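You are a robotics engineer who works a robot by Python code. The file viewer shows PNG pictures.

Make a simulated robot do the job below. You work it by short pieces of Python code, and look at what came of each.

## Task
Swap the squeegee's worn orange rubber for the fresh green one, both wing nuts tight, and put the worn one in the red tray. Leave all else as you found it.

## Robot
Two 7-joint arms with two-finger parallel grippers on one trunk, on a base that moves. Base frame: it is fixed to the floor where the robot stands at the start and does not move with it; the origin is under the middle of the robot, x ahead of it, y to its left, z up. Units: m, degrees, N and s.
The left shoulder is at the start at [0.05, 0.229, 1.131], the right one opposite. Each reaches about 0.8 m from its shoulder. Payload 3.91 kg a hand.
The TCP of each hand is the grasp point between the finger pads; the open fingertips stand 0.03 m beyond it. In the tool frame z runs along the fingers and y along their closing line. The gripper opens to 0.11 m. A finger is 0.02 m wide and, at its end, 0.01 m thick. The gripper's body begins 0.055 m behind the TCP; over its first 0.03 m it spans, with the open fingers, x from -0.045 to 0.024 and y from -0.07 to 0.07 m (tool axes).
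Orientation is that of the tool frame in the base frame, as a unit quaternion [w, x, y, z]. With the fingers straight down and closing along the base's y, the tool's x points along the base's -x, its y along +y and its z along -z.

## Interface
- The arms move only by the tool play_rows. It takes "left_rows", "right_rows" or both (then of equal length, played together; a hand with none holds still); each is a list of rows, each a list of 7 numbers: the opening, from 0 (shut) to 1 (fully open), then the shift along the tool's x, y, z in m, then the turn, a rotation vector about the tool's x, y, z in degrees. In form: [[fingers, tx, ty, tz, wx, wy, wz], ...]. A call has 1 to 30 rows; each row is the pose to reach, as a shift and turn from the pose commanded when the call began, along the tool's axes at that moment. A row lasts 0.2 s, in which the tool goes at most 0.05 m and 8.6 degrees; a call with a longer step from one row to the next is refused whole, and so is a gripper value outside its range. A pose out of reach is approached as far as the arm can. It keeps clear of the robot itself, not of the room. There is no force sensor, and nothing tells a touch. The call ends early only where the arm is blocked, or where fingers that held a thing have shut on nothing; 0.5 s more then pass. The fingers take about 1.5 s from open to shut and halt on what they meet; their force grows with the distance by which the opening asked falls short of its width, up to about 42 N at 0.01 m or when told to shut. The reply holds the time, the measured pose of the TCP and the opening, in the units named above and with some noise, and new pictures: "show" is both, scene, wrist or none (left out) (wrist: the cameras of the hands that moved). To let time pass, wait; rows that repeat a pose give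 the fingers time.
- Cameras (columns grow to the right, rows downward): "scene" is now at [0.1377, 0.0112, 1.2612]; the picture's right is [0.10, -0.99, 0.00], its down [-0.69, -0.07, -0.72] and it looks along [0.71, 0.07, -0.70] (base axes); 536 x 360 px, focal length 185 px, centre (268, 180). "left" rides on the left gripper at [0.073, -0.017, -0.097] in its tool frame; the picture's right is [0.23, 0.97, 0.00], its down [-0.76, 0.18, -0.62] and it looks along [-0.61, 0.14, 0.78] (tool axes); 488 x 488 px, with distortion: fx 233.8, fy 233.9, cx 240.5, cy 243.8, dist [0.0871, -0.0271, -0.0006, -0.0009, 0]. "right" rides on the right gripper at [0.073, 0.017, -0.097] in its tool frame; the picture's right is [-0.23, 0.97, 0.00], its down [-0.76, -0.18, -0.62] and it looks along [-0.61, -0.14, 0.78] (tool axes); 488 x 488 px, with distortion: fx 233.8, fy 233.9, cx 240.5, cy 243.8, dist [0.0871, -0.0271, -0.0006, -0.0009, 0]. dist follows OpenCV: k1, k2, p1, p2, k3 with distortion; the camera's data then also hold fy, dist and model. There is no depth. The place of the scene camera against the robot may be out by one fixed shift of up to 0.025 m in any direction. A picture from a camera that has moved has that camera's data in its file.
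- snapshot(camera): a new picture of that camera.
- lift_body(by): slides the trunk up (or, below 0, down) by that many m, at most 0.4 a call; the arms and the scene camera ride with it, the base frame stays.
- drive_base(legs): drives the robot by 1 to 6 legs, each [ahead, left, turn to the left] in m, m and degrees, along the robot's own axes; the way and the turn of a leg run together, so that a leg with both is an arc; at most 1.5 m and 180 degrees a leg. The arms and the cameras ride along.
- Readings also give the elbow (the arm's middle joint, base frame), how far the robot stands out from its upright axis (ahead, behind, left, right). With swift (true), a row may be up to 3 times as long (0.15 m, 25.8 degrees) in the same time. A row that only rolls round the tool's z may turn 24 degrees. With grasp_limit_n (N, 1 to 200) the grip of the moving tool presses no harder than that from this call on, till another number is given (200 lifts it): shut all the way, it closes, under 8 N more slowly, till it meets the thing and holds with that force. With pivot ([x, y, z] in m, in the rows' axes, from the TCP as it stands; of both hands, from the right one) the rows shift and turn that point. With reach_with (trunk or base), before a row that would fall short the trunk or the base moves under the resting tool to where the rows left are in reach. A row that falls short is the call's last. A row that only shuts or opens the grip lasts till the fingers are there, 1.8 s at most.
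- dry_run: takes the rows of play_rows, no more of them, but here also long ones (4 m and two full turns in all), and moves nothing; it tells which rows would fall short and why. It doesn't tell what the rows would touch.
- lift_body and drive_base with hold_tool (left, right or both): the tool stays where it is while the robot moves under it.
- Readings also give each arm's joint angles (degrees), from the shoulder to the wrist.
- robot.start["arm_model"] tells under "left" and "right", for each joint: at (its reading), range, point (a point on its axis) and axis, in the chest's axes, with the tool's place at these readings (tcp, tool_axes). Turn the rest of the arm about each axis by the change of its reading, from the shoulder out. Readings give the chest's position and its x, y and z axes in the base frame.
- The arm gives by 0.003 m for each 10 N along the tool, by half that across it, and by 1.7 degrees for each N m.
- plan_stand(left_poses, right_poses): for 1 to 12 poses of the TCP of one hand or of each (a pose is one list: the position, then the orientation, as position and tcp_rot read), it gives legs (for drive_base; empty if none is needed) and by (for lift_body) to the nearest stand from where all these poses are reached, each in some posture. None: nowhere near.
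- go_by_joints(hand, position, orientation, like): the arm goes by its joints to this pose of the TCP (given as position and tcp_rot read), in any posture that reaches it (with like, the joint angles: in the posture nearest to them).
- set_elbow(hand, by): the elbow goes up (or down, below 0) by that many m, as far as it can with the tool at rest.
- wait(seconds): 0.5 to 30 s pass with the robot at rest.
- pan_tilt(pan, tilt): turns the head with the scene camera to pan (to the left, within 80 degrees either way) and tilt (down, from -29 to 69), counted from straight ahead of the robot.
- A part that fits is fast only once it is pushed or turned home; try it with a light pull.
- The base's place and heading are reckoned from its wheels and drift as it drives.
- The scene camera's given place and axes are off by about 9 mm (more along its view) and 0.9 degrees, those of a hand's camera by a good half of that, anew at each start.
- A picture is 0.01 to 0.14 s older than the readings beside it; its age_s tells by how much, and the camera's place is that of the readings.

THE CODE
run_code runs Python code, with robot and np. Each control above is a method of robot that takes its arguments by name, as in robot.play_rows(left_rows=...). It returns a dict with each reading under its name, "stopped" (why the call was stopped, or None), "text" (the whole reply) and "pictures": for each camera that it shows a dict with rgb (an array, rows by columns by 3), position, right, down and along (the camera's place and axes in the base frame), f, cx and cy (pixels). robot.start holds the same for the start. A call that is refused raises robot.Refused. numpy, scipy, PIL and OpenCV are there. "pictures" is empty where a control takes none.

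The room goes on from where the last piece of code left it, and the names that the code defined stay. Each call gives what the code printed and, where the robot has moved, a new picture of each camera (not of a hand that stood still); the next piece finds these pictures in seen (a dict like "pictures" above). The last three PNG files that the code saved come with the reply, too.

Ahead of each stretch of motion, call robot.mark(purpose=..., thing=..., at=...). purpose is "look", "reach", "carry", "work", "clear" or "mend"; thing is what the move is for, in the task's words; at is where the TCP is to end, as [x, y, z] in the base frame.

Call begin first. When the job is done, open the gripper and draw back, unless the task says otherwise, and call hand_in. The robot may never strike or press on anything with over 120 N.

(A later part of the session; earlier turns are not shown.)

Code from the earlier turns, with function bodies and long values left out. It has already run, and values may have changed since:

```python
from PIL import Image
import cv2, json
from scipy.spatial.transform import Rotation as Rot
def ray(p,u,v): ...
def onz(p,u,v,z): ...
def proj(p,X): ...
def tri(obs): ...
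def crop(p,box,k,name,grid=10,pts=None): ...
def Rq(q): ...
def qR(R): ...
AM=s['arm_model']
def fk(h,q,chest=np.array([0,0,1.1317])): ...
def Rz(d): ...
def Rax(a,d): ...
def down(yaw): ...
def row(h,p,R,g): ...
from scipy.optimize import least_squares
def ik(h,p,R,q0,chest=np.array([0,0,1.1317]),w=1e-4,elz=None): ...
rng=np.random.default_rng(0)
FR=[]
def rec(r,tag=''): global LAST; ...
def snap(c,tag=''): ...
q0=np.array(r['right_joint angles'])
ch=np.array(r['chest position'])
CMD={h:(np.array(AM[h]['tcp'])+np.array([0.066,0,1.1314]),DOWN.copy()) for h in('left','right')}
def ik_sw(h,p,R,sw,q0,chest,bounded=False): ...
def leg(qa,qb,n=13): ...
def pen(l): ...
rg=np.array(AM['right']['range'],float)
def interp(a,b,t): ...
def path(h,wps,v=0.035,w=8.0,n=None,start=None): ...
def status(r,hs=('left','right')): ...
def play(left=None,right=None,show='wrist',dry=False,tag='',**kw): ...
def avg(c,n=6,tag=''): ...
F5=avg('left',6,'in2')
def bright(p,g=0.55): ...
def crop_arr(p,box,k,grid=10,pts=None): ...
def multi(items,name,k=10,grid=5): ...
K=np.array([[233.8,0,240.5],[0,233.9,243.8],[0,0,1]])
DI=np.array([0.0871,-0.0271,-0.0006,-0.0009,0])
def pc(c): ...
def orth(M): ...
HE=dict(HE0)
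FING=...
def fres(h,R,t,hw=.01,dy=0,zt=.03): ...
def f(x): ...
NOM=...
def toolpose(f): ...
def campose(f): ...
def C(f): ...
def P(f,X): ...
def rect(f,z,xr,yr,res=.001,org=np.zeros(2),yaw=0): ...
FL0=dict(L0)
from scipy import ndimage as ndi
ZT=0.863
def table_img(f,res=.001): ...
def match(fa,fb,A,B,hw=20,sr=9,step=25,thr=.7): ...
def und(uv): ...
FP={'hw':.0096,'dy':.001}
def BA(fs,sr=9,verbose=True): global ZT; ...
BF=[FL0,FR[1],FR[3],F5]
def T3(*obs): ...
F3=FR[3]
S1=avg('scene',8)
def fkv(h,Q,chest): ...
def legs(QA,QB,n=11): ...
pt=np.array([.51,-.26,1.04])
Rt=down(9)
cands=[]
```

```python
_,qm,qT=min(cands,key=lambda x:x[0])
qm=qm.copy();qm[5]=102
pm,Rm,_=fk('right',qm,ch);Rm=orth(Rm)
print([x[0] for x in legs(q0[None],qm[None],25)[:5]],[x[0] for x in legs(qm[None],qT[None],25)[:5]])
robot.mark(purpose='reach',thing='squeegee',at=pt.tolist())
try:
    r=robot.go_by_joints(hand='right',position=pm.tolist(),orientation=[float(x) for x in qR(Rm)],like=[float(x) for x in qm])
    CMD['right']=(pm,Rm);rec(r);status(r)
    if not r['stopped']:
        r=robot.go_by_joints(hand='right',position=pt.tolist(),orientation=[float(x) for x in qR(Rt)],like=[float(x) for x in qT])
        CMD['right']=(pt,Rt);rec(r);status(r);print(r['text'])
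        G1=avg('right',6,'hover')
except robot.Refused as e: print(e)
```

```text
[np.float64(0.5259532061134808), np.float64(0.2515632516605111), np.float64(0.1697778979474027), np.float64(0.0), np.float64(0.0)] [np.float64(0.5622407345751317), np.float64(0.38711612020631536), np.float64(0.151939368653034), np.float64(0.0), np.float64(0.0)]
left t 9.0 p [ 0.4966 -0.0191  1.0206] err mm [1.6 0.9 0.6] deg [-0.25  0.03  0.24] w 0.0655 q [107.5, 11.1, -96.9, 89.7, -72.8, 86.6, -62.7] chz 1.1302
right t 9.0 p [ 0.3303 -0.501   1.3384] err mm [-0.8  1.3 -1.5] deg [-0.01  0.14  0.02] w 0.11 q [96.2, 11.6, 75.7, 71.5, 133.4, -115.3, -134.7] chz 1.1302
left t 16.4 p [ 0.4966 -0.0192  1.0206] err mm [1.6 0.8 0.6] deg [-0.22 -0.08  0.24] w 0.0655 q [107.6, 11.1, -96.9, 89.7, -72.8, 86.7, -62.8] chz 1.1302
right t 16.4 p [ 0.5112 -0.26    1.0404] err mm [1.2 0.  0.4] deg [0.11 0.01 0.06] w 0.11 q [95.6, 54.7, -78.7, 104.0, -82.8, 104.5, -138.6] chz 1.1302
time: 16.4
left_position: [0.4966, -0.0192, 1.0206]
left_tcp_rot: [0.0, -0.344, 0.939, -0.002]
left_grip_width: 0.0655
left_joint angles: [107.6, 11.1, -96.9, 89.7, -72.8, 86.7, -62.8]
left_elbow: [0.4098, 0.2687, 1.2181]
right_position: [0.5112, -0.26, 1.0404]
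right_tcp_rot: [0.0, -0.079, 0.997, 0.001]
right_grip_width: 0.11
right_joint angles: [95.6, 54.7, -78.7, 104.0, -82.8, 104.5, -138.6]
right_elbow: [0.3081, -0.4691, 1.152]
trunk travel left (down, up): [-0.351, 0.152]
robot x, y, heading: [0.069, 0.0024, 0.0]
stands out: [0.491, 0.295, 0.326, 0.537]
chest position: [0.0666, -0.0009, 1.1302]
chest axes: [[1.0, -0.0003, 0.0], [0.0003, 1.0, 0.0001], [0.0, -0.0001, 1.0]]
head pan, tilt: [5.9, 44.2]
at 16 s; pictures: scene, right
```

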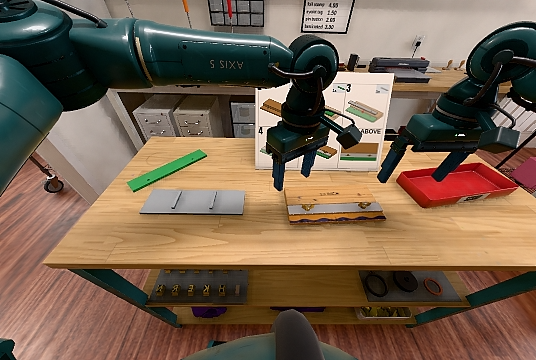

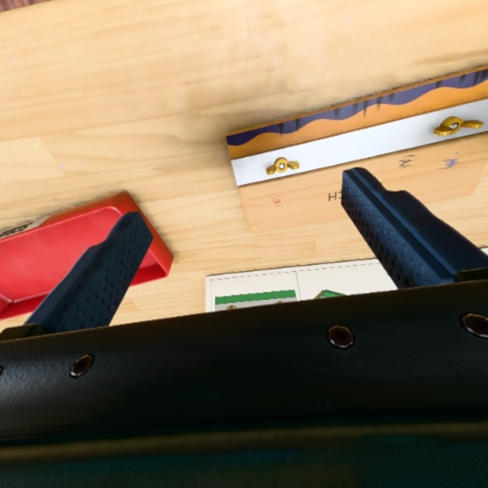

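```python
CMD['left']=(CMD['left'][0]+[.0015,.0006,.0005],Rz(.25)@CMD['left'][1])
YS=9.2
def setframe():
    global U,V
    V=Rz(YS)@[1,0,0];U=Rz(YS)@[0,-1,0]
setframe();Z=np.array([0,0,1.])
NL=np.array([.5086,-.0705,0])
def SQ(u,v,z): return NL+u*U+v*V+z*Z
robot.mark(purpose='reach',thing='squeegee and left wing nut',at=[0.5086,-0.0705,0.925])
pr=path('right',[(SQ(.20,.015,.985),Rax(V,15)@down(YS),.5)],n=3)
pl=path('left',[(SQ(-.012,0,.985),down(64),.45)],n=3)
play(left=pl,right=pr,dry=True)
play(left=pl,right=pr,show=None)
F6=avg('left');G2=avg('right')
multi([(bright(G1),(120,203,160,248)),(bright(G1),(332,160,372,215)),(bright(G2),(165,193,205,238)),(bright(G2),(277,173,317,228))],'a.png',9)
```

```text
dry 3 every row is in reach
left t 17.5 p [ 0.5067 -0.0587  0.9853] err mm [ 0.  -0.   0.3] deg [ 0.16 -0.04 -0.3 ] w 0.0494 q [104.9, 3.2, -100.4, 82.0, -73.8, 83.1, -39.9] chz 1.1302
right t 17.5 p [ 0.5551 -0.2655  0.9821] err mm [-0.3  0.  -2.9] deg [-0.01  0.05  0.07] w 0.0555 q [85.7, 54.7, -77.2, 91.2, -79.0, 92.4, -151.8] chz 1.1302
at 17 s; pictures: scene, right, left, a.png
```

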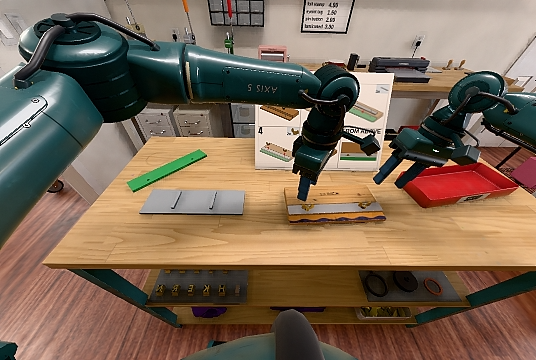

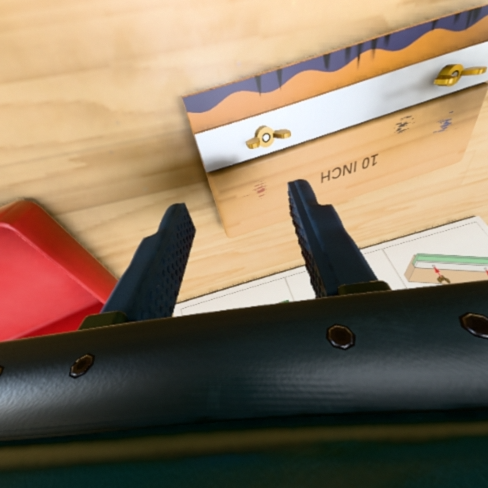

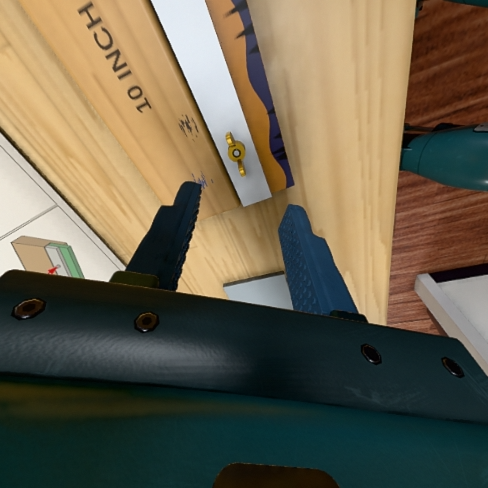

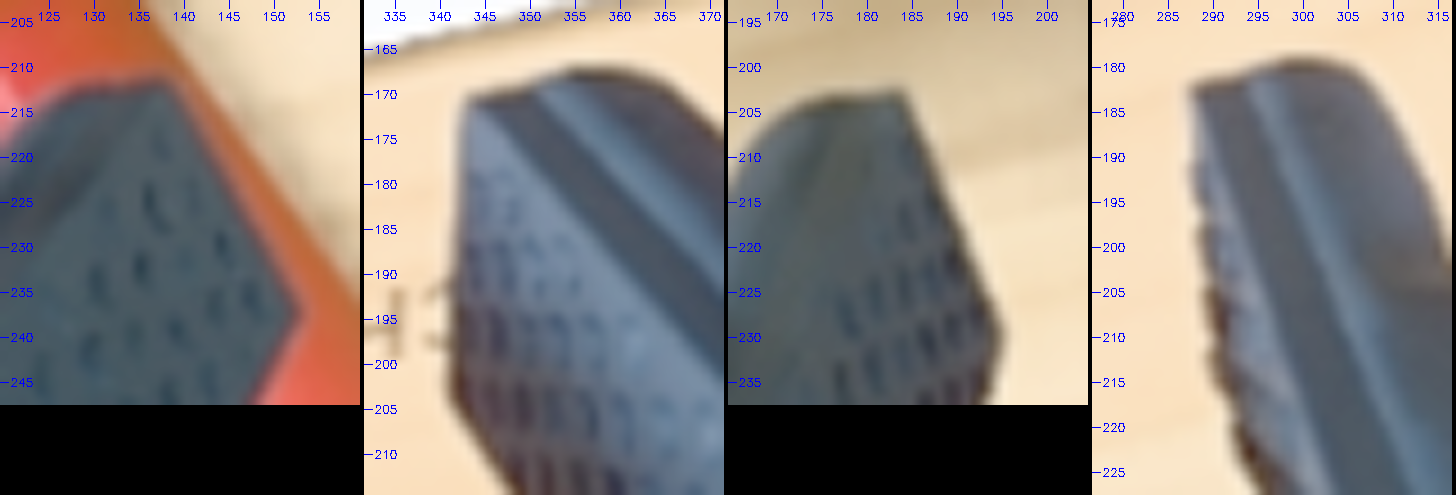

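```python
FING['right']=[(.110,[(137.8,210.8),(153.2,237.5),(342.8,170.3),(340.8,203.8)]),(.0555,[(184,202.3),(195.2,229.5),(287.4,181.8),(290,213)])]
def f(x):
    R=Rot.from_rotvec(x[:3]).as_matrix()@NOM['right'][0];t=NOM['right'][1]+x[3:6]
    return np.concatenate([fres('right',R,t,FP['hw'],FP['dy'])/.4,x[:3]/.01,x[3:6]/.008])
o=least_squares(f,np.zeros(6));print(np.degrees(o.x[:3]),o.x[3:]*1000,o.fun.round(1))
HE['right']=(Rot.from_rotvec(o.x[:3]).as_matrix()@NOM['right'][0],NOM['right'][1]+o.x[3:6])
BF=[FL0,FR[1],F3,F5,F6,G1,G2]
BA(BF,verbose=False);BA(BF,sr=4)
multi([(F6,(205,120,300,215)),(G2,(175,85,300,180))],'a.png',7,10)
multi([(G1,(220,125,310,195)),(G1,(425,105,488,175)),(G2,(425,55,488,135))],'b.png',7,10)
def sqv(f,z,res=.0003,vr=(-.045,.09),ur=(-.065,.22)): return rect(f,z,vr,(-ur[1],-ur[0]),res,NL,YS)[0]
Image.fromarray(np.vstack([sqv(f,.885,vr=(-.04,.06)) for f in (F6,G1,G2)])).save('c.png')
```

```text
[ 0.4991 -0.0987 -0.7617] [-7.9055 -0.2139 10.336 ] [ 0.3 -0.1  0.2 -0.5 -0.2 -0.3 -0.8 -0.  -0.9 -0.   0.2  1.2  0.3 -0.1  1.1 -0.   0.9 -0.2 -1.3 -1.  -0.   1.3]
[(-1, 1, 35), (-1, 3, 31), (-1, 6, 8), (1, 3, 28), (1, 6, 6), (3, 6, 17), (3, 9, 1), (6, 9, 4), (8, 10, 6)]
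left [ 0.43 -0.43 -0.21] [-4.    0.9   5.17] sd [0.1  0.11 0.11] [0.45 0.33 0.66] fing rms 0.15
right [ 0.51 -0.15 -0.74] [-7.96 -0.19 10.68] sd [0.32 0.36 0.19] [0.83 0.92 0.77] fing rms 0.19
ZT 0.8608816678745438 0.0009562215802736801 {'hw': np.float64(0.009620146810565493), 'dy': np.float64(0.0010004958572711535)} rms 0.22151614857959076
[[-0.06  0.02  0.03  0.33  0.11 -0.21]
 [-0.04 -0.02  0.02  0.34  0.14  0.32]
 [ 0.16  0.04 -0.05 -1.16 -0.32 -0.43]
 [-0.07 -0.02 -0.01  0.33 -0.25  0.04]
 [ 0.03 -0.02 -0.02  0.48  0.42  0.23]
 [-0.01 -0.01 -0.    0.04 -0.11  0.1 ]
 [ 0.01  0.    0.   -0.04  0.11 -0.11]]
at 17 s; pictures: a.png, b.png, c.png
```

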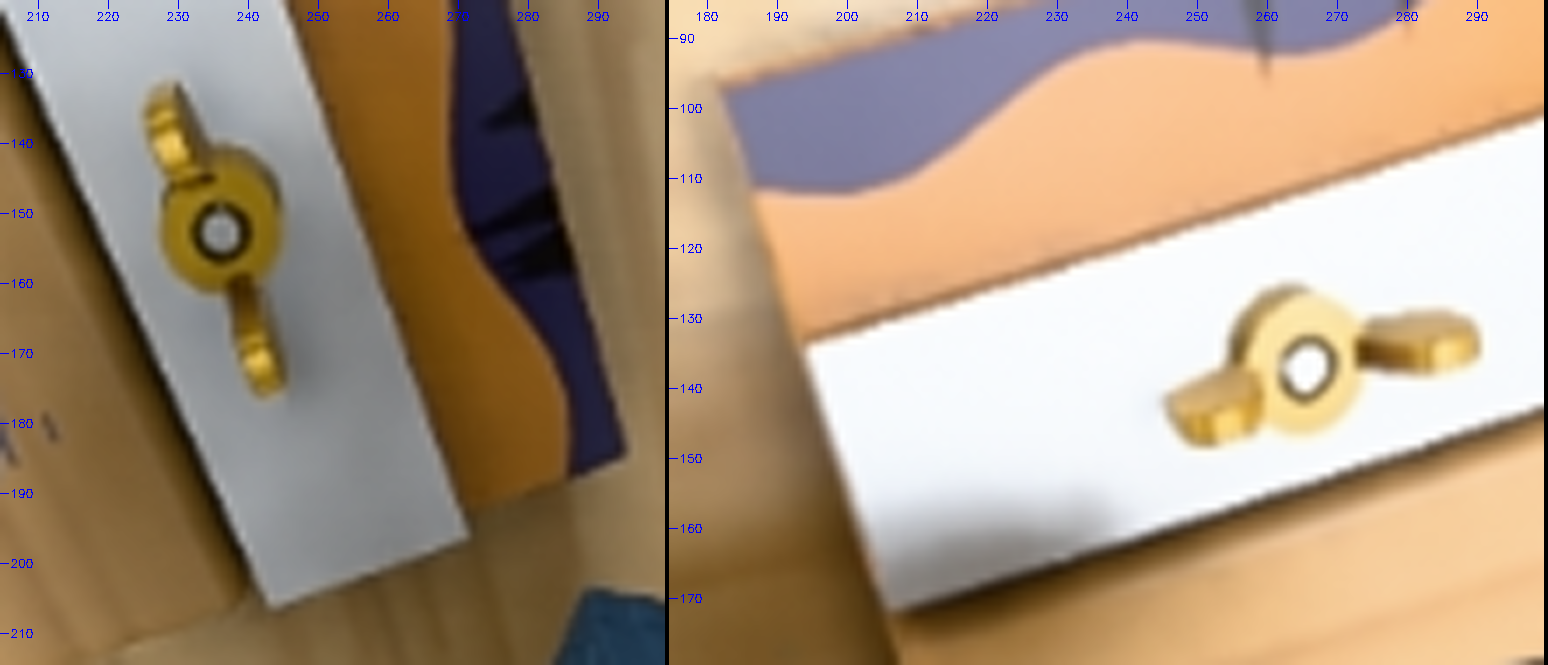

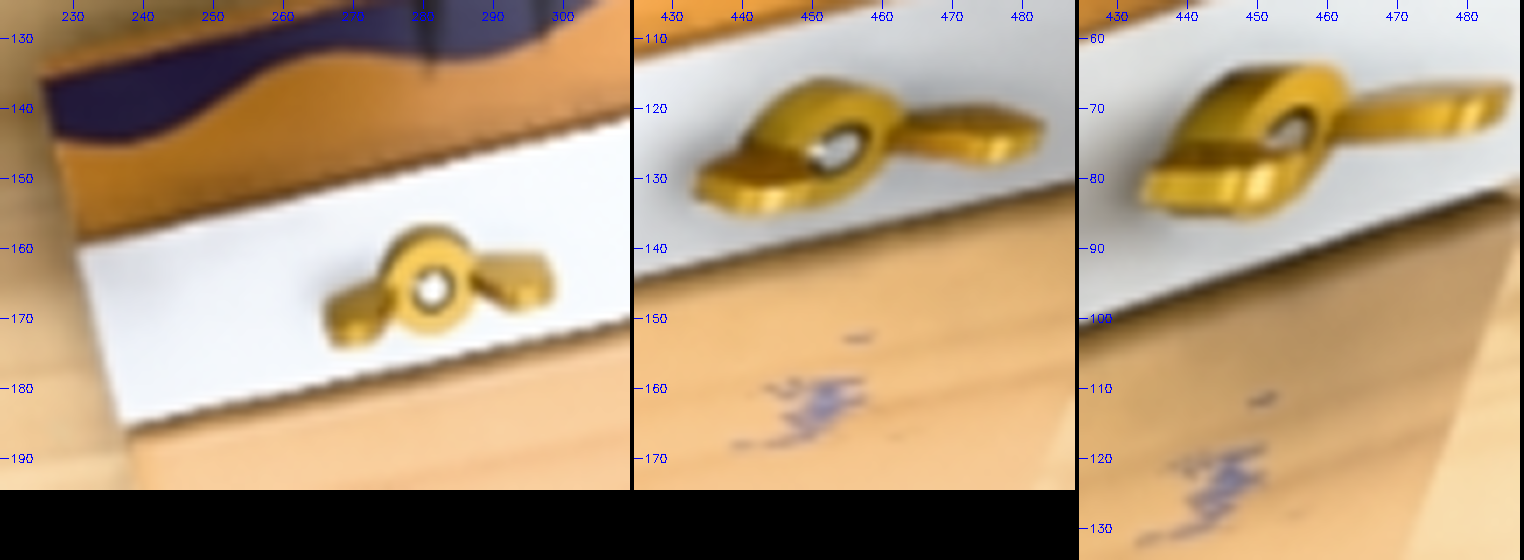

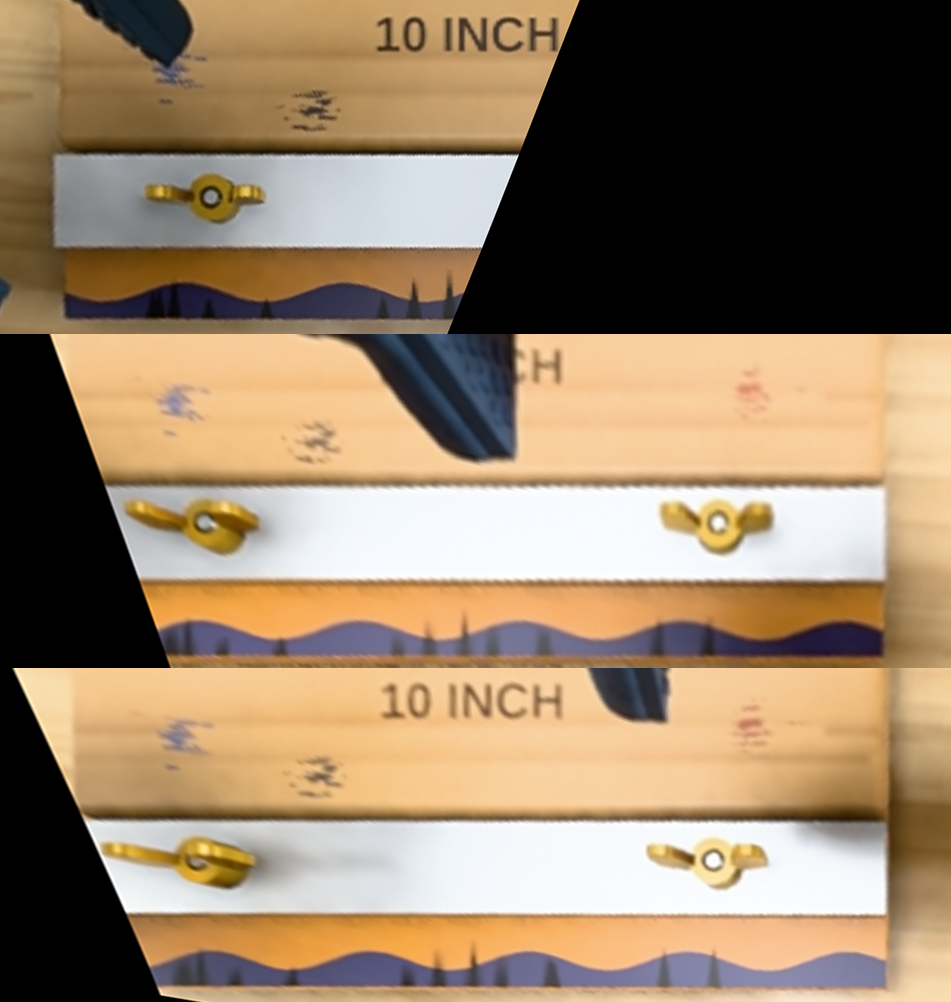

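```python
TR={'studL':[(F3,60.2,13.8),(F5,193.7,107.8),(F6,236.3,152.7)],
'stripBL':[(F3,134.7,66),(F5,228,161.3),(FL0,21.8,80.3),(F6,243.3,206.7)],
'stripFL':[(F3,135.8,21.8),(F5,248.8,138.8),(FL0,6.7,43.3),(F6,272,196.3)],
'mark':[(F3,91.5,70),(F5,189.5,147.5),(F6,211.7,180.7),(G1,456.7,152.9),(G2,450.8,111.6)],
'studR':[(G1,281.3,165.8),(G2,265.7,137.2)],'stripFR':[(G1,230.3,160.2),(G2,193.7,134)],'stripBR':[(G1,236.8,185.5),(G2,205.8,172)],
'rubFR':[(G1,225.7,135.8),(G2,182,97)],'rubFL':[(F5,266.3,118),(F6,294.3,184.7)]}
def autotrack(name,u,v,z,fs,hw=.008,sr=.004,res=.0003,thr=.6):
    def im(f,h):
        a,uv,_=rect(f,z,(-h,h),(-h,h),res,SQ(u,v,0),YS)
        if uv.min()<0 or uv.max()>487: return None
        g=np.log(a.astype(np.float32).mean(2)+5);return cv2.GaussianBlur(g,(0,0),1.5)-cv2.GaussianBlur(g,(0,0),10)
    n=int(round(hw/res));m=int(round(sr/res))
    t=im(fs[0],n*res);out=[(fs[0],*P(fs[0],SQ(u,v,z)))]
    for f in fs[1:]:
        b=im(f,(n+m)*res)
        if b is None: continue
        c=cv2.matchTemplate(b,t,cv2.TM_CCOEFF_NORMED);i,j=np.unravel_index(c.argmax(),c.shape)
        if c[i,j]<thr or min(i,j)<1 or i>=c.shape[0]-1 or j>=c.shape[1]-1: continue
        di=(c[i+1,j]-c[i-1,j])/2/(2*c[i,j]-c[i+1,j]-c[i-1,j]);dj=(c[i,j+1]-c[i,j-1])/2/(2*c[i,j]-c[i,j+1]-c[i,j-1])
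        out.append((f,*P(f,SQ(u+(j+dj-m)*res,v-(i+di-m)*res,z))))
    if name and len(out)>1: TR[name]=out
    return out
autotrack('spot',.028,.027,.885,[F6,F3,F5,G1,G2]);autotrack('t10',.054,.050,.885,[F6,F5,G1,G2]);autotrack('tIN',.072,.050,.885,[F6,F5,G2]);autotrack('tCH',.09,.050,.885,[F6,F5,G2]);autotrack('red',.16,.042,.885,[G2,G1])
def BA(fs,sr=4,verbose=True):
    global ZT
    T=[table_img(f) for f in fs];M=[]
    for i in range(len(fs)):
        for j in range(i+1,len(fs)):
            m=match(fs[i],fs[j],T[i],T[j],sr=sr,hw=15,step=20)
            if m: M.append((i,j,und([x[0] for x in m]),und([x[1] for x in m]),np.array([x[2] for x in m])))
    if verbose: print([(fs[i]['id'],fs[j]['id'],len(a)) for i,j,a,_,_ in M])
    for f in fs: f.pop('fix',None)
    idx={f['id']:i for i,f in enumerate(fs)}
    TK=[]
    for k,ob in TR.items():
        ob=[o for o in ob if o[0]['id'] in idx]
        if len(ob)>1: TK.append((np.array([idx[o[0]['id']] for o in ob]),und([o[1:] for o in ob])))
    raw=[toolpose(f) for f in fs];hs=sorted({f['cam'] for f in fs});n0=6*len(hs)
    def unpack(x):
        he={h:(Rot.from_rotvec(x[6*k:6*k+3]).as_matrix()@NOM[h][0],NOM[h][1]+x[6*k+3:6*k+6]) for k,h in enumerate(hs)}
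        d=x[n0+3:].reshape(-1,6);dR=Rot.from_rotvec(d[:,:3]).as_matrix()
        return he,[(t+e[3:],r_@R) for (t,R),e,r_ in zip(raw,d,dR)],d
    def fun(x):
        he,ps,d=unpack(x);z=.863+x[n0];e=[]
        O=np.array([t+R@he[f['cam']][1] for f,(t,R) in zip(fs,ps)]);RR=np.array([R@he[f['cam']][0] for f,(t,R) in zip(fs,ps)])
        for i,j,a,b,W in M:
            da=a@RR[i].T;db=b@RR[j].T
            Xa=O[i]+da*((z-O[i,2])/da[:,2:]);Xb=O[j]+db*((z-O[j,2])/db[:,2:])
            e.append(np.einsum('nij,nj->ni',W,(Xa-Xb)[:,:2]).ravel()/.00015)
        for ii,a in TK:
            dd=np.einsum('nij,nj->ni',RR[ii],a);dd/=np.linalg.norm(dd,axis=1)[:,None];Mx=np.eye(3)-dd[:,:,None]*dd[:,None]
            X=np.linalg.solve(Mx.sum(0),np.einsum('nij,nj->i',Mx,O[ii]));e.append(np.einsum('nij,nj->ni',Mx,X-O[ii]).ravel()/.00018)
        r=np.concatenate(e);e=[np.sign(r)*np.sqrt(2*np.log1p(r*r/2))]
        fun.n=len(r)
        for k,h in enumerate(hs):
            e+=[fres(h,*he[h],.01+x[n0+1],x[n0+2])/.4,x[6*k:6*k+3]/.01,x[6*k+3:6*k+6]/.008]
        e.append(x[n0+1:n0+3]/.002)
        for f,dd in zip(fs,d): e+=[dd[:3]/.0015,dd[3:]/(np.array([.003,.002,.0008]) if f['id']<0 else .0007)]
        return np.concatenate(e)
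    o=least_squares(fun,np.zeros(n0+3+6*len(fs)),x_scale=.001,max_nfev=60)
    he,ps,d=unpack(o.x);HE.update(he);ZT=.863+o.x[n0];FP.update(hw=.01+o.x[n0+1],dy=o.x[n0+2])
    for f,p in zip(fs,ps): f['fix']=p
    sd=np.sqrt(np.diag(np.linalg.inv(o.jac.T@o.jac)))
    if verbose:
        for k,h in enumerate(hs): print(h,np.degrees(o.x[6*k:6*k+3]).round(2),(o.x[6*k+3:6*k+6]*1e3).round(2),'sd',np.degrees(sd[6*k:6*k+3]).round(2),(sd[6*k+3:6*k+6]*1e3).round(2),'fing rms',fres(h,*he[h],FP['hw'],FP['dy']).std().round(2))
        print('ZT',ZT,sd[n0],FP,'rms',o.fun[:fun.n].std(),o.nfev);print(np.c_[np.degrees(d[:,:3]),d[:,3:]*1e3].round(2))
BA(BF)
def uvz(X): return np.array([(X-NL)@U,(X-NL)@V,X[2]])
for k,ob in TR.items():
    X,e=T3(*ob);print(k,X,uvz(X),e)
print('wingR',uvz(T3((F3,34.5,4.5),(F5,179,97),(F6,228.8,140.3))[0]),'wingL',uvz(T3((F3,72,21.5),(F5,204,123),(F6,241.2,170.3))[0]))
print('hubtop',uvz(T3((F3,59.8,13.8),(F5,193.6,107.9),(F6,236.2,152.7),(G1,454,126),(G2,454.5,73.8))[0]))
print('R wings',uvz(T3((G1,270.3,171.5),(G2,253.3,145.6))[0]),uvz(T3((G1,294,166.5),(G2,285,135.3))[0]))
```

```text
[(-1, 1, 74), (-1, 3, 70), (-1, 6, 27), (-1, 9, 3), (1, 3, 60), (1, 6, 17), (1, 9, 3), (3, 6, 45), (3, 9, 4), (6, 9, 12), (8, 10, 18)]
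left [ 0.4  -0.46 -0.24] [-4.03  0.79  5.35] sd [0.05 0.06 0.08] [0.32 0.21 0.52] fing rms 0.15
right [ 0.29 -0.1  -0.88] [-8.05 -0.86 10.58] sd [0.16 0.22 0.11] [0.55 0.47 0.54] fing rms 0.19
ZT 0.8606741555822662 0.0007612342166300206 {'hw': np.float64(0.009613118600500426), 'dy': np.float64(0.0009632299964980025)} rms 0.47097892852928785 18
[[-0.08  0.02  0.01  0.25  0.14 -0.21]
 [-0.11 -0.   -0.02  0.27  0.39  0.48]
 [ 0.23  0.04 -0.05 -1.1  -0.73 -0.64]
 [-0.11 -0.03 -0.01  0.42 -0.43 -0.  ]
 [ 0.07  0.02  0.04  0.88  0.28  0.07]
 [ 0.   -0.05  0.04 -0.22 -0.11  0.1 ]
 [ 0.01  0.06 -0.01 -0.24  0.58  0.14]]
studL [ 0.5088 -0.0709  0.8925] [0.0005 0.0001 0.8925] [0.0001, 0.0001, 0.0]
stripBL [ 0.5147 -0.0194  0.8841] [-0.0495  0.0141  0.8841] [0.0002, 0.0001, 0.0001, 0.0001]
stripFL [ 0.487  -0.024   0.8836] [-0.0494 -0.0139  0.8836] [0.0003, 0.0001, 0.0002, 0.0002]
mark [ 0.5356 -0.0505  0.885 ] [-0.0155  0.0299  0.885 ] [0.0001, 0.0001, 0.0001, 0.0, 0.0001]
studR [ 0.5325 -0.2191  0.8931] [ 0.1506 -0.0002  0.8931] [0.0, 0.0]
stripFR [ 0.5266 -0.2702  0.8857] [ 0.2001 -0.0142  0.8857] [0.0001, 0.0001]
stripBR [ 0.5545 -0.2656  0.8844] [0.2    0.0141 0.8844] [0.0002, 0.0002]
rubFR [ 0.5055 -0.2733  0.8786] [ 0.1997 -0.0355  0.8786] [0.0001, 0.0001]
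rubFL [ 0.4656 -0.0273  0.8774] [-0.0495 -0.0355  0.8774] [0.0, 0.0]
spot [ 0.5401 -0.0938  0.8849] [0.028  0.0273 0.8849] [0.0, 0.0001, 0.0001, 0.0, 0.0]
t10 [ 0.5669 -0.1157  0.8848] [0.0539 0.0503 0.8848] [0.0, 0.0, 0.0]
tIN [ 0.5699 -0.1334  0.8847] [0.0719 0.0504 0.8847] [0.0, 0.0, 0.0]
tCH [ 0.5728 -0.1512  0.8847] [0.0899 0.0505 0.8847] [0.0, 0.0, 0.0]
red [ 0.5752 -0.221   0.8855] [0.1593 0.0416 0.8855] [0.0, 0.0]
wingR [0.0124 0.0003 0.9008] wingL [-0.0112  0.0007  0.9   ]
hubtop [ 0.0006 -0.      0.8926]
R wings [0.1622 0.0011 0.8984] [ 0.1395 -0.0003  0.9025]
at 17 s; pictures: none, as the robot has not moved
```

```python
NL=np.array([.5088,-.0709,0]);YS=9.15;setframe()
def tip(X,R): return np.array(X)-R[:,2]*.03
Rh=Rax(V,15)@down(YS)
ph=tip(SQ(.178,.045,.885+.002-.004),Rh)
ZG=.8940+.03
robot.mark(purpose='reach',thing='left wing nut',at=SQ(0,0,ZG).tolist())
pr=path('right',[(ph+.018*Z,Rh,0,.02),(ph,Rh,0,.006)])
pl=path('left',[(SQ(0,0,.945),down(YS+90),.4),(SQ(0,0,ZG),down(YS+90),.4,.011)])
play(left=pl,right=pr,dry=True)
play(left=pl,right=pr,show=None)
F7=avg('left');G3=avg('right')
t,R=toolpose(F7)
crop(F7,(185,170,295,250),10,'a.png',10,P(F7,[SQ(0,0,.8927),t+R@[0,0,.03]]))
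print(toolpose(F7)[0],toolpose(G3)[0],tip(*toolpose(G3)))
```

```text
dry 7 every row is in reach
left t 19.4 p [ 0.5076 -0.0707  0.9251] err mm [-1.2  0.2  1.1] deg [ 0.22  0.26 -0.39] w 0.0431 q [100.6, -0.3, -106.6, 79.7, -76.0, 76.1, -4.6] chz 1.1309
right t 19.4 p [ 0.5824 -0.2449  0.9144] err mm [-0.4  2.2  2.4] deg [0.09 0.17 0.13] w 0.0001 q [80.3, 48.7, -81.3, 84.0, -82.7, 84.4, -155.1] chz 1.1309
[ 0.507  -0.0708  0.9247] [ 0.5825 -0.245   0.9152] [ 0.5838 -0.2528  0.9442]
at 19 s; pictures: scene, right, left, a.png
```

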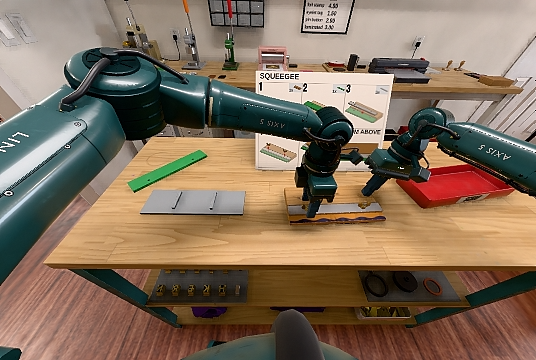

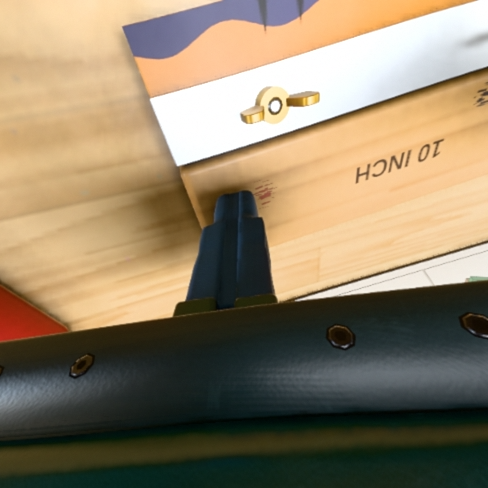

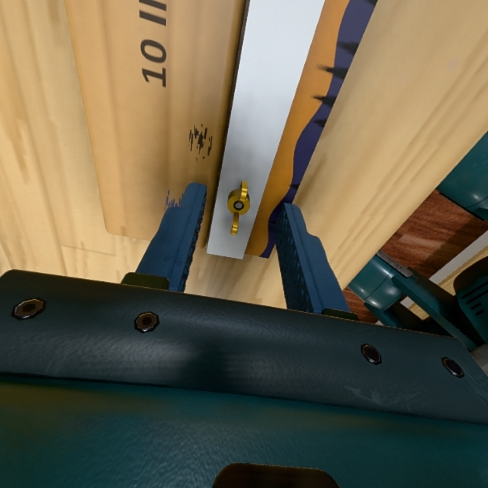

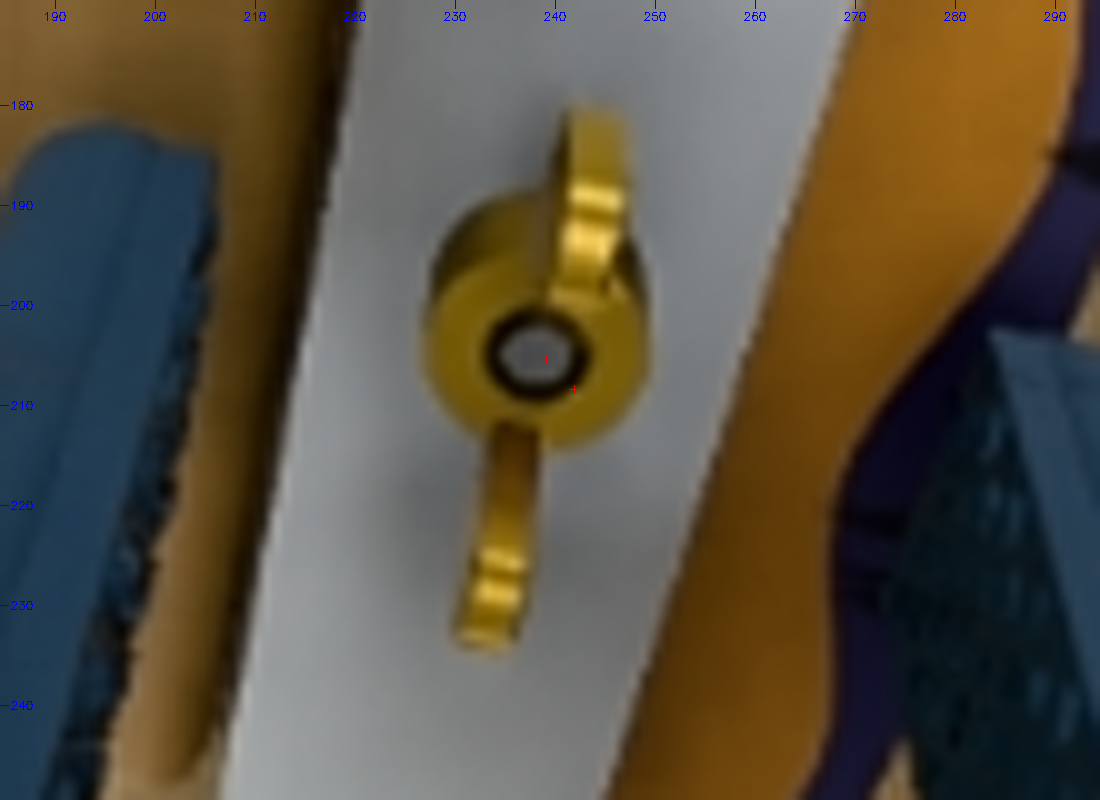

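```python
def at(f,u,v,z): return onz(C(f),u,v,z)
for nm,(u,v) in dict(spot=(.028,.027),t10=(.054,.05),tCH=(.09,.05)).items():
    ob=autotrack(None,u,v,.8848,[F6,F7,G3]);print(nm,[(o[0]['id'],uvz(at(*o,.8848))) for o in ob])
for z in (.8915,.8925,.8935):
    X=at(F7,238.2,204.9,z);t,R=toolpose(F7);print(uvz(X),'rel tool',R.T@(X-t))
print('studR',uvz(at(G3,274.2,105.8,.8927)))
TR['studL'].append((F7,238.2,204.9))
for nm,(u,v) in dict(spot=(.028,.027),t10=(.054,.05),tIN=(.072,.05),tCH=(.09,.05)).items():
    autotrack(nm,u,v,.8848,[F6,F3,F5,G1,G2,F7,G3] if nm in('spot','t10') else [F6,F5,G2,F7,G3])
multi([(G3,(230,75,330,135)),(F7,(195,225,285,275))],'a.png',8,10)
```

```text
spot [(9, array([0.028 , 0.027 , 0.8848])), (11, array([0.028 , 0.0274, 0.8848]))]
t10 [(9, array([0.054 , 0.05  , 0.8848])), (11, array([0.0539, 0.0504, 0.8848])), (12, array([0.0547, 0.0501, 0.8848]))]
tCH [(9, array([0.09  , 0.05  , 0.8848])), (12, array([0.0908, 0.05  , 0.8848]))]
[-0.0004  0.0005  0.8915] rel tool [ 0.     -0.0023  0.0332]
[0.0001 0.0006 0.8925] rel tool [ 0.0006 -0.0024  0.0322]
[0.0007 0.0007 0.8935] rel tool [ 0.0011 -0.0026  0.0312]
studR [0.1508 0.0003 0.8927]
at 19 s; pictures: a.png
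```

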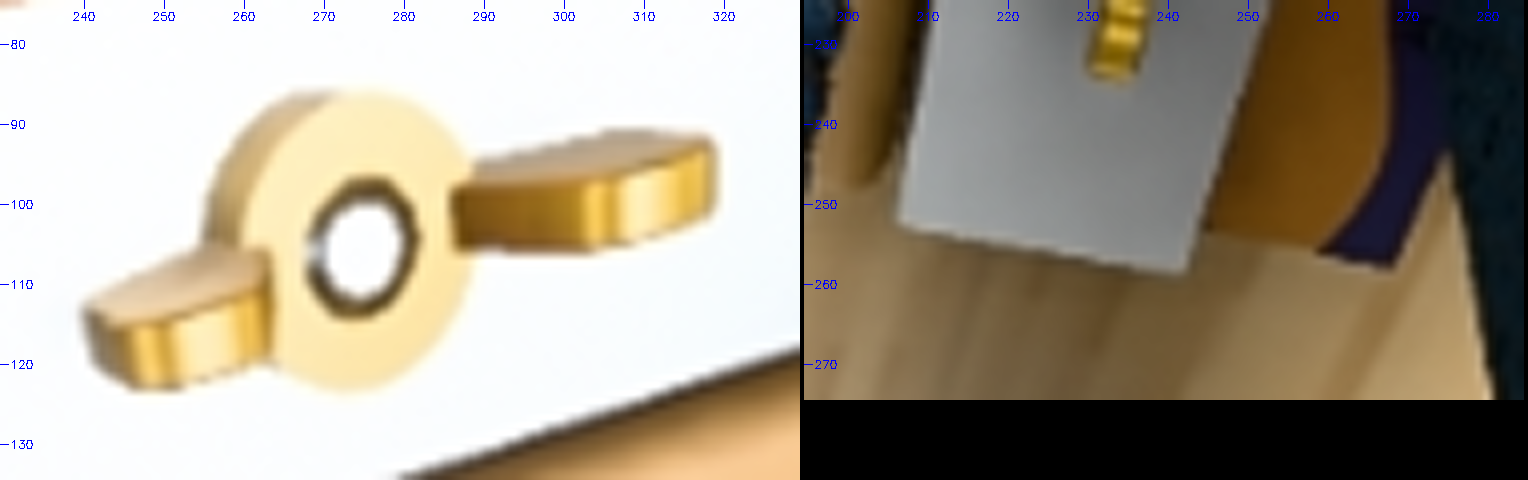

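```python
def grip(h,g): return [(CMD[h][0],CMD[h][1],g)]
def roll(h,deg,g,dz=0,step=23,start=None,g1=None):
    p,R=(start or CMD[h])[:2];n=int(np.ceil(abs(deg)/step))
    return [(p+Z*dz*k/n,R@Rz(-deg*k/n),g if g1 is None else g+(g1-g)*k/n) for k in range(1,n+1)]
pN=CMD['left'][0]+.0020*V+.0004*U-.0006*Z;R=CMD['left'][1]
play(left=[(pN,R,.2),(pN,R,0)],show=None)
F8=avg('left',4);G4=avg('right',4)
crop(F8,(185,160,295,250),8,'a.png',10)
```

```text
left t 20.5 p [ 0.5088 -0.0726  0.922 ] err mm [-2.  -1.6 -1.4] deg [ 0.06  0.25 -0.39] w 0.0023 q [100.3, -0.6, -106.6, 78.9, -76.0, 76.0, -5.0] chz 1.1308
at 21 s; pictures: scene, left, a.png
```

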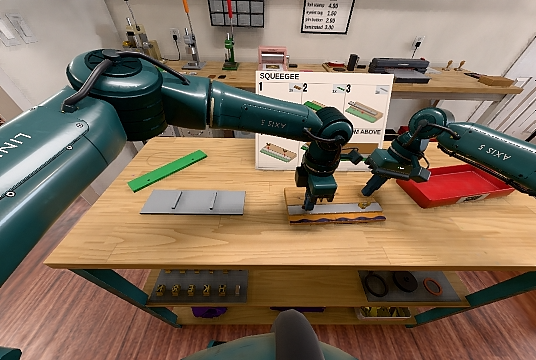

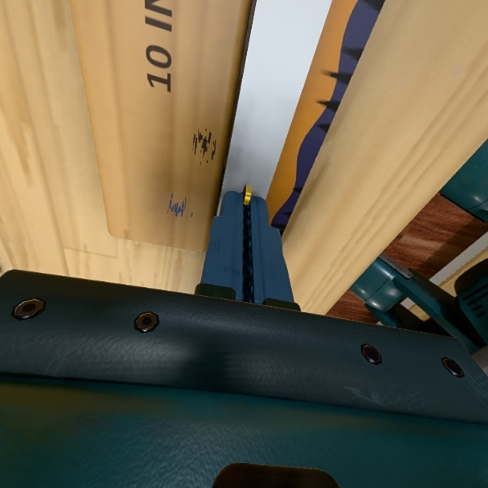

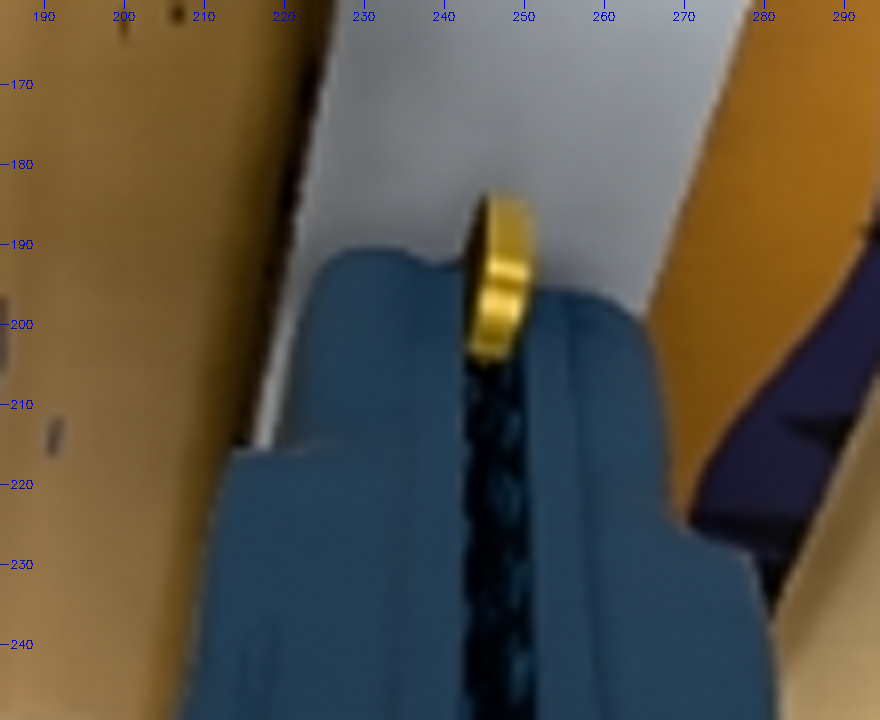

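```python
ZW=.8848
LM=[(.028,.027,F7),(-.013,.039,F5),(.054,.05,F7),(.072,.05,F6),(.09,.05,F6),(.16,.042,G2)]
def locate(f,verbose=True):
    f.pop('fix',None);t0,R0_=toolpose(f);ob=[]
    for it in range(2):
        ob=[]
        for u,v,ref in LM:
            o=autotrack(None,u,v,ZW,[ref,f],sr=.007 if it==0 else .002,thr=.65)
            if len(o)>1: ob.append((SQ(u,v,ZW),np.array(o[1][1:])))
        if not ob: print('no marks');return t0
        def g(x):
            f['fix']=(t0+x[3:],Rot.from_rotvec(x[:3]).as_matrix()@R0_)
            return np.concatenate([(P(f,X)-uv)/.25 for X,uv in ob]+[x[:3]/[.0015,.0015,.003],x[3:]/[.004,.004,.0008]])
        o=least_squares(g,np.zeros(6),x_scale=.001);g(o.x)
    t,R=f['fix'];tp_=uvz(t+R[:,2]*.03)
    if verbose: print(' loc',f['id'],'n',len(ob),'tip uvz mm',(tp_*1e3).round(1),'corr',(o.x[3:]*1e3).round(1),np.degrees(o.x[:3]).round(2),'fk',(uvz(fk(f['cam'],f['q'],np.array([.0662,0,1.131]))[0])*1e3).round(1),'cmd',(uvz(f['cmd'][0])*1e3).round(1))
    return tp_
BF+= [F7,G3];BA(BF)
for k in ('studL','studR','t10','stripBL'): print(k,uvz(T3(*TR[k])[0]))
print(uvz(F7['fix'][0]+F7['fix'][1][:,2]*.03),uvz(fk('left',F7['q'],np.array([.0662,0,1.131]))[0]))
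locate(F8);locate(G4)
play(left=roll('left',165,0),dry=True)
```

```text
[(-1, 1, 75), (-1, 3, 70), (-1, 6, 27), (-1, 9, 3), (1, 3, 60), (1, 6, 17), (1, 9, 3), (3, 6, 44), (3, 9, 4), (6, 9, 11), (9, 11, 1), (8, 10, 18), (8, 12, 11), (10, 12, 1)]
left [ 0.4  -0.45 -0.24] [-4.04  0.78  5.37] sd [0.05 0.06 0.08] [0.3  0.2  0.48] fing rms 0.15
right [ 0.39 -0.09 -0.85] [-8.05 -0.61 10.58] sd [0.14 0.19 0.1 ] [0.5  0.42 0.5 ] fing rms 0.19
ZT 0.8603117345352511 0.0006353346507044979 {'hw': np.float64(0.009612609770907145), 'dy': np.float64(0.0009652581294162585)} rms 0.4708418263574469 21
[[-0.08  0.02  0.01  0.29  0.36 -0.16]
 [-0.1  -0.01 -0.02  0.37  0.6   0.52]
 [ 0.24  0.04 -0.05 -1.03 -0.69 -0.65]
 [-0.1  -0.03 -0.01  0.51 -0.54 -0.06]
 [ 0.07  0.03  0.03  1.03  0.15 -0.07]
 [ 0.01 -0.04  0.03 -0.1  -0.03  0.03]
 [ 0.03  0.05  0.   -0.14  0.59  0.04]
 [-0.01 -0.02  0.01 -0.33 -0.21 -0.25]
 [-0.04 -0.01 -0.   -0.32  0.09  0.57]]
studL [0.0001 0.0001 0.8921]
studR [ 0.1502 -0.0001  0.893 ]
t10 [0.0541 0.0501 0.8847]
stripBL [-0.0499  0.0141  0.8837]
[-0.0003 -0.0022  0.8945] [-0.0002 -0.0018  0.9237]
 loc 13 n 3 tip uvz mm [  0.9   0.1 893.3] corr [0.5 0.7 1.3] [ 0.   -0.01  0.1 ] fk [  1.8   0.1 922.4] cmd [  0.4   2.  923.4]
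 loc 14 n 3 tip uvz mm [175.   45.  886.3] corr [-0.2  0.8  0. ] [0.   0.   0.01] fk [184.1  45.  915. ] cmd [185.8  45.  912. ]
dry 8 every row is in reach
at 21 s; pictures: scene
```

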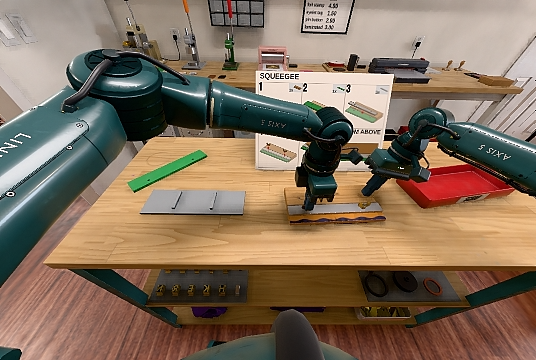

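```python
def roll(h,deg,g,dz=0,step=22.6,start=None,g1=None,off=(0,0)):
    p,R=(start or CMD[h])[:2];n=int(np.ceil(abs(deg)/step));o=np.array([off[0],off[1],0.]);out=[]
    for k in range(1,n+1):
        Rk=R@Rz(-deg*k/n);out.append((p+R@o-Rk@o+Z*dz*k/n,Rk,g if g1 is None else g+(g1-g)*k/n))
    return out
robot.mark(purpose='work',thing='left wing nut',at=CMD['left'][0].tolist())
try:
    play(left=roll('left',165,0,dz=.0007,off=(-.0008,0)),show=None)
except robot.Refused as e:
    print(e);play(left=roll('left',165,0),show=None)
F9=avg('left',4);G5=avg('right',4);locate(F9);locate(G5)
crop(F9,(185,160,295,250),8,'a.png',10)
```

```text
left t 22.5 p [ 0.5088 -0.0715  0.9236] err mm [-2.  -2.1 -0.5] deg [-0.09 -0.24  0.01] w 0.0023 q [112.3, -5.3, -122.0, 79.8, -58.9, 63.4, 155.3] chz 1.1306
 loc 15 n 4 tip uvz mm [ -0.5   0.3 893.9] corr [0.  1.4 0.5] [ 0.01 -0.   -0.38] fk [ -0.8   0.7 923.5] cmd [ -1.2   2.2 924.1]
 loc 16 n 3 tip uvz mm [175.1  44.8 886.5] corr [-0.6  0.7  0.2] [0.01 0.   0.03] fk [184.1  45.  915. ] cmd [185.8  45.  912. ]
at 23 s; pictures: scene, left, a.png
```

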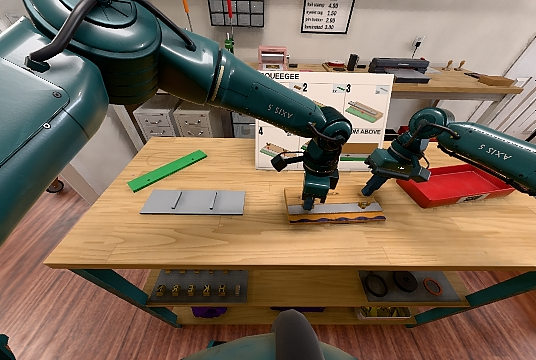

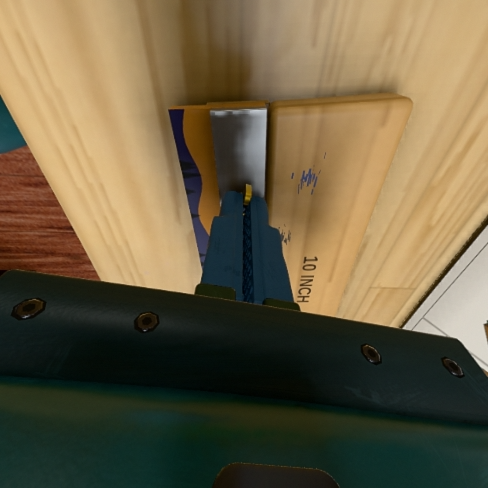

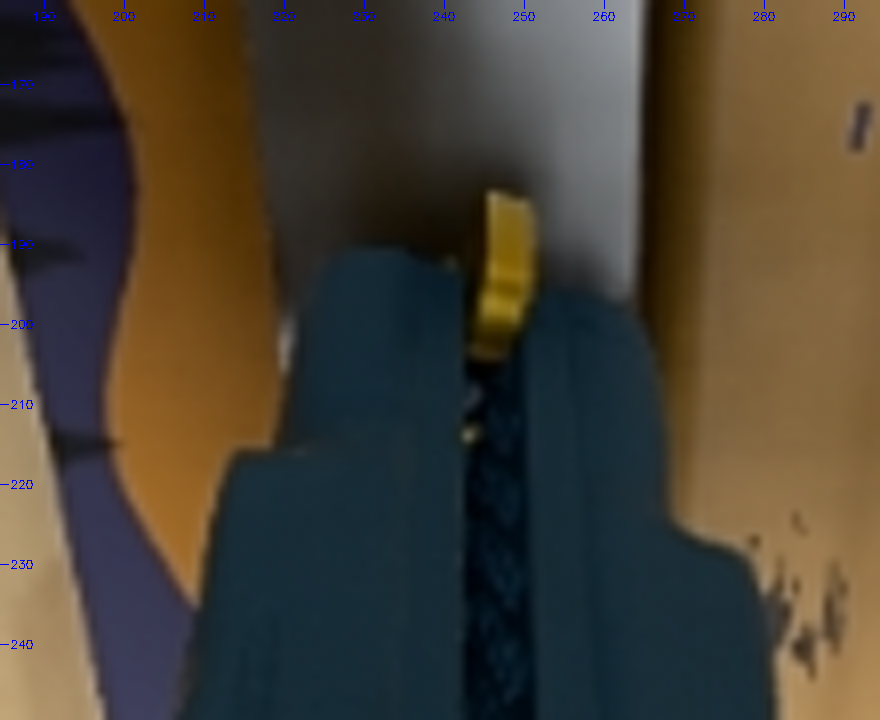

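```python
CMD['left']=(CMD['left'][0]-.0019*V+.0005*U,CMD['left'][1])
def back(h,c,deg,g=.39):
    R=CMD[h][1];a=[(CMD[h][0],R,g)];rr=roll(h,deg,g);n=len(rr)
    return a+[(CMD[h][0]+(c-CMD[h][0])*(k+1)/n,x[1],g) for k,x in enumerate(rr)]
play(left=back('left',SQ(0,0,.9247),-180),show=None)
F10=avg('left',4);G6=avg('right',4);locate(F10)
multi([(F7,(210,170,275,245),P(F7,[SQ(0,0,z) for z in(.8837,.8922)])),(F10,(210,170,275,245),P(F10,[SQ(0,0,z) for z in(.8837,.8922)]))],'a.png',11,10)
crop(F9,(155,85,300,135),9,'b.png')
```

```text
left t 25.5 p [ 0.51   -0.0713  0.9232] err mm [ 1.2 -0.4 -1.5] deg [-0.25 -0.07 -0.15] w 0.0425 q [99.6, 0.0, -105.6, 79.5, -77.4, 76.5, -19.4] chz 1.1325
 loc 17 n 3 tip uvz mm [  0.2   0.4 894.4] corr [-0.6  0.6  0.9] [-0.01 -0.01 -0.01] fk [  0.6   0.4 922.5] cmd [  0.    0.  924.7]
at 26 s; pictures: scene, left, a.png, b.png
```

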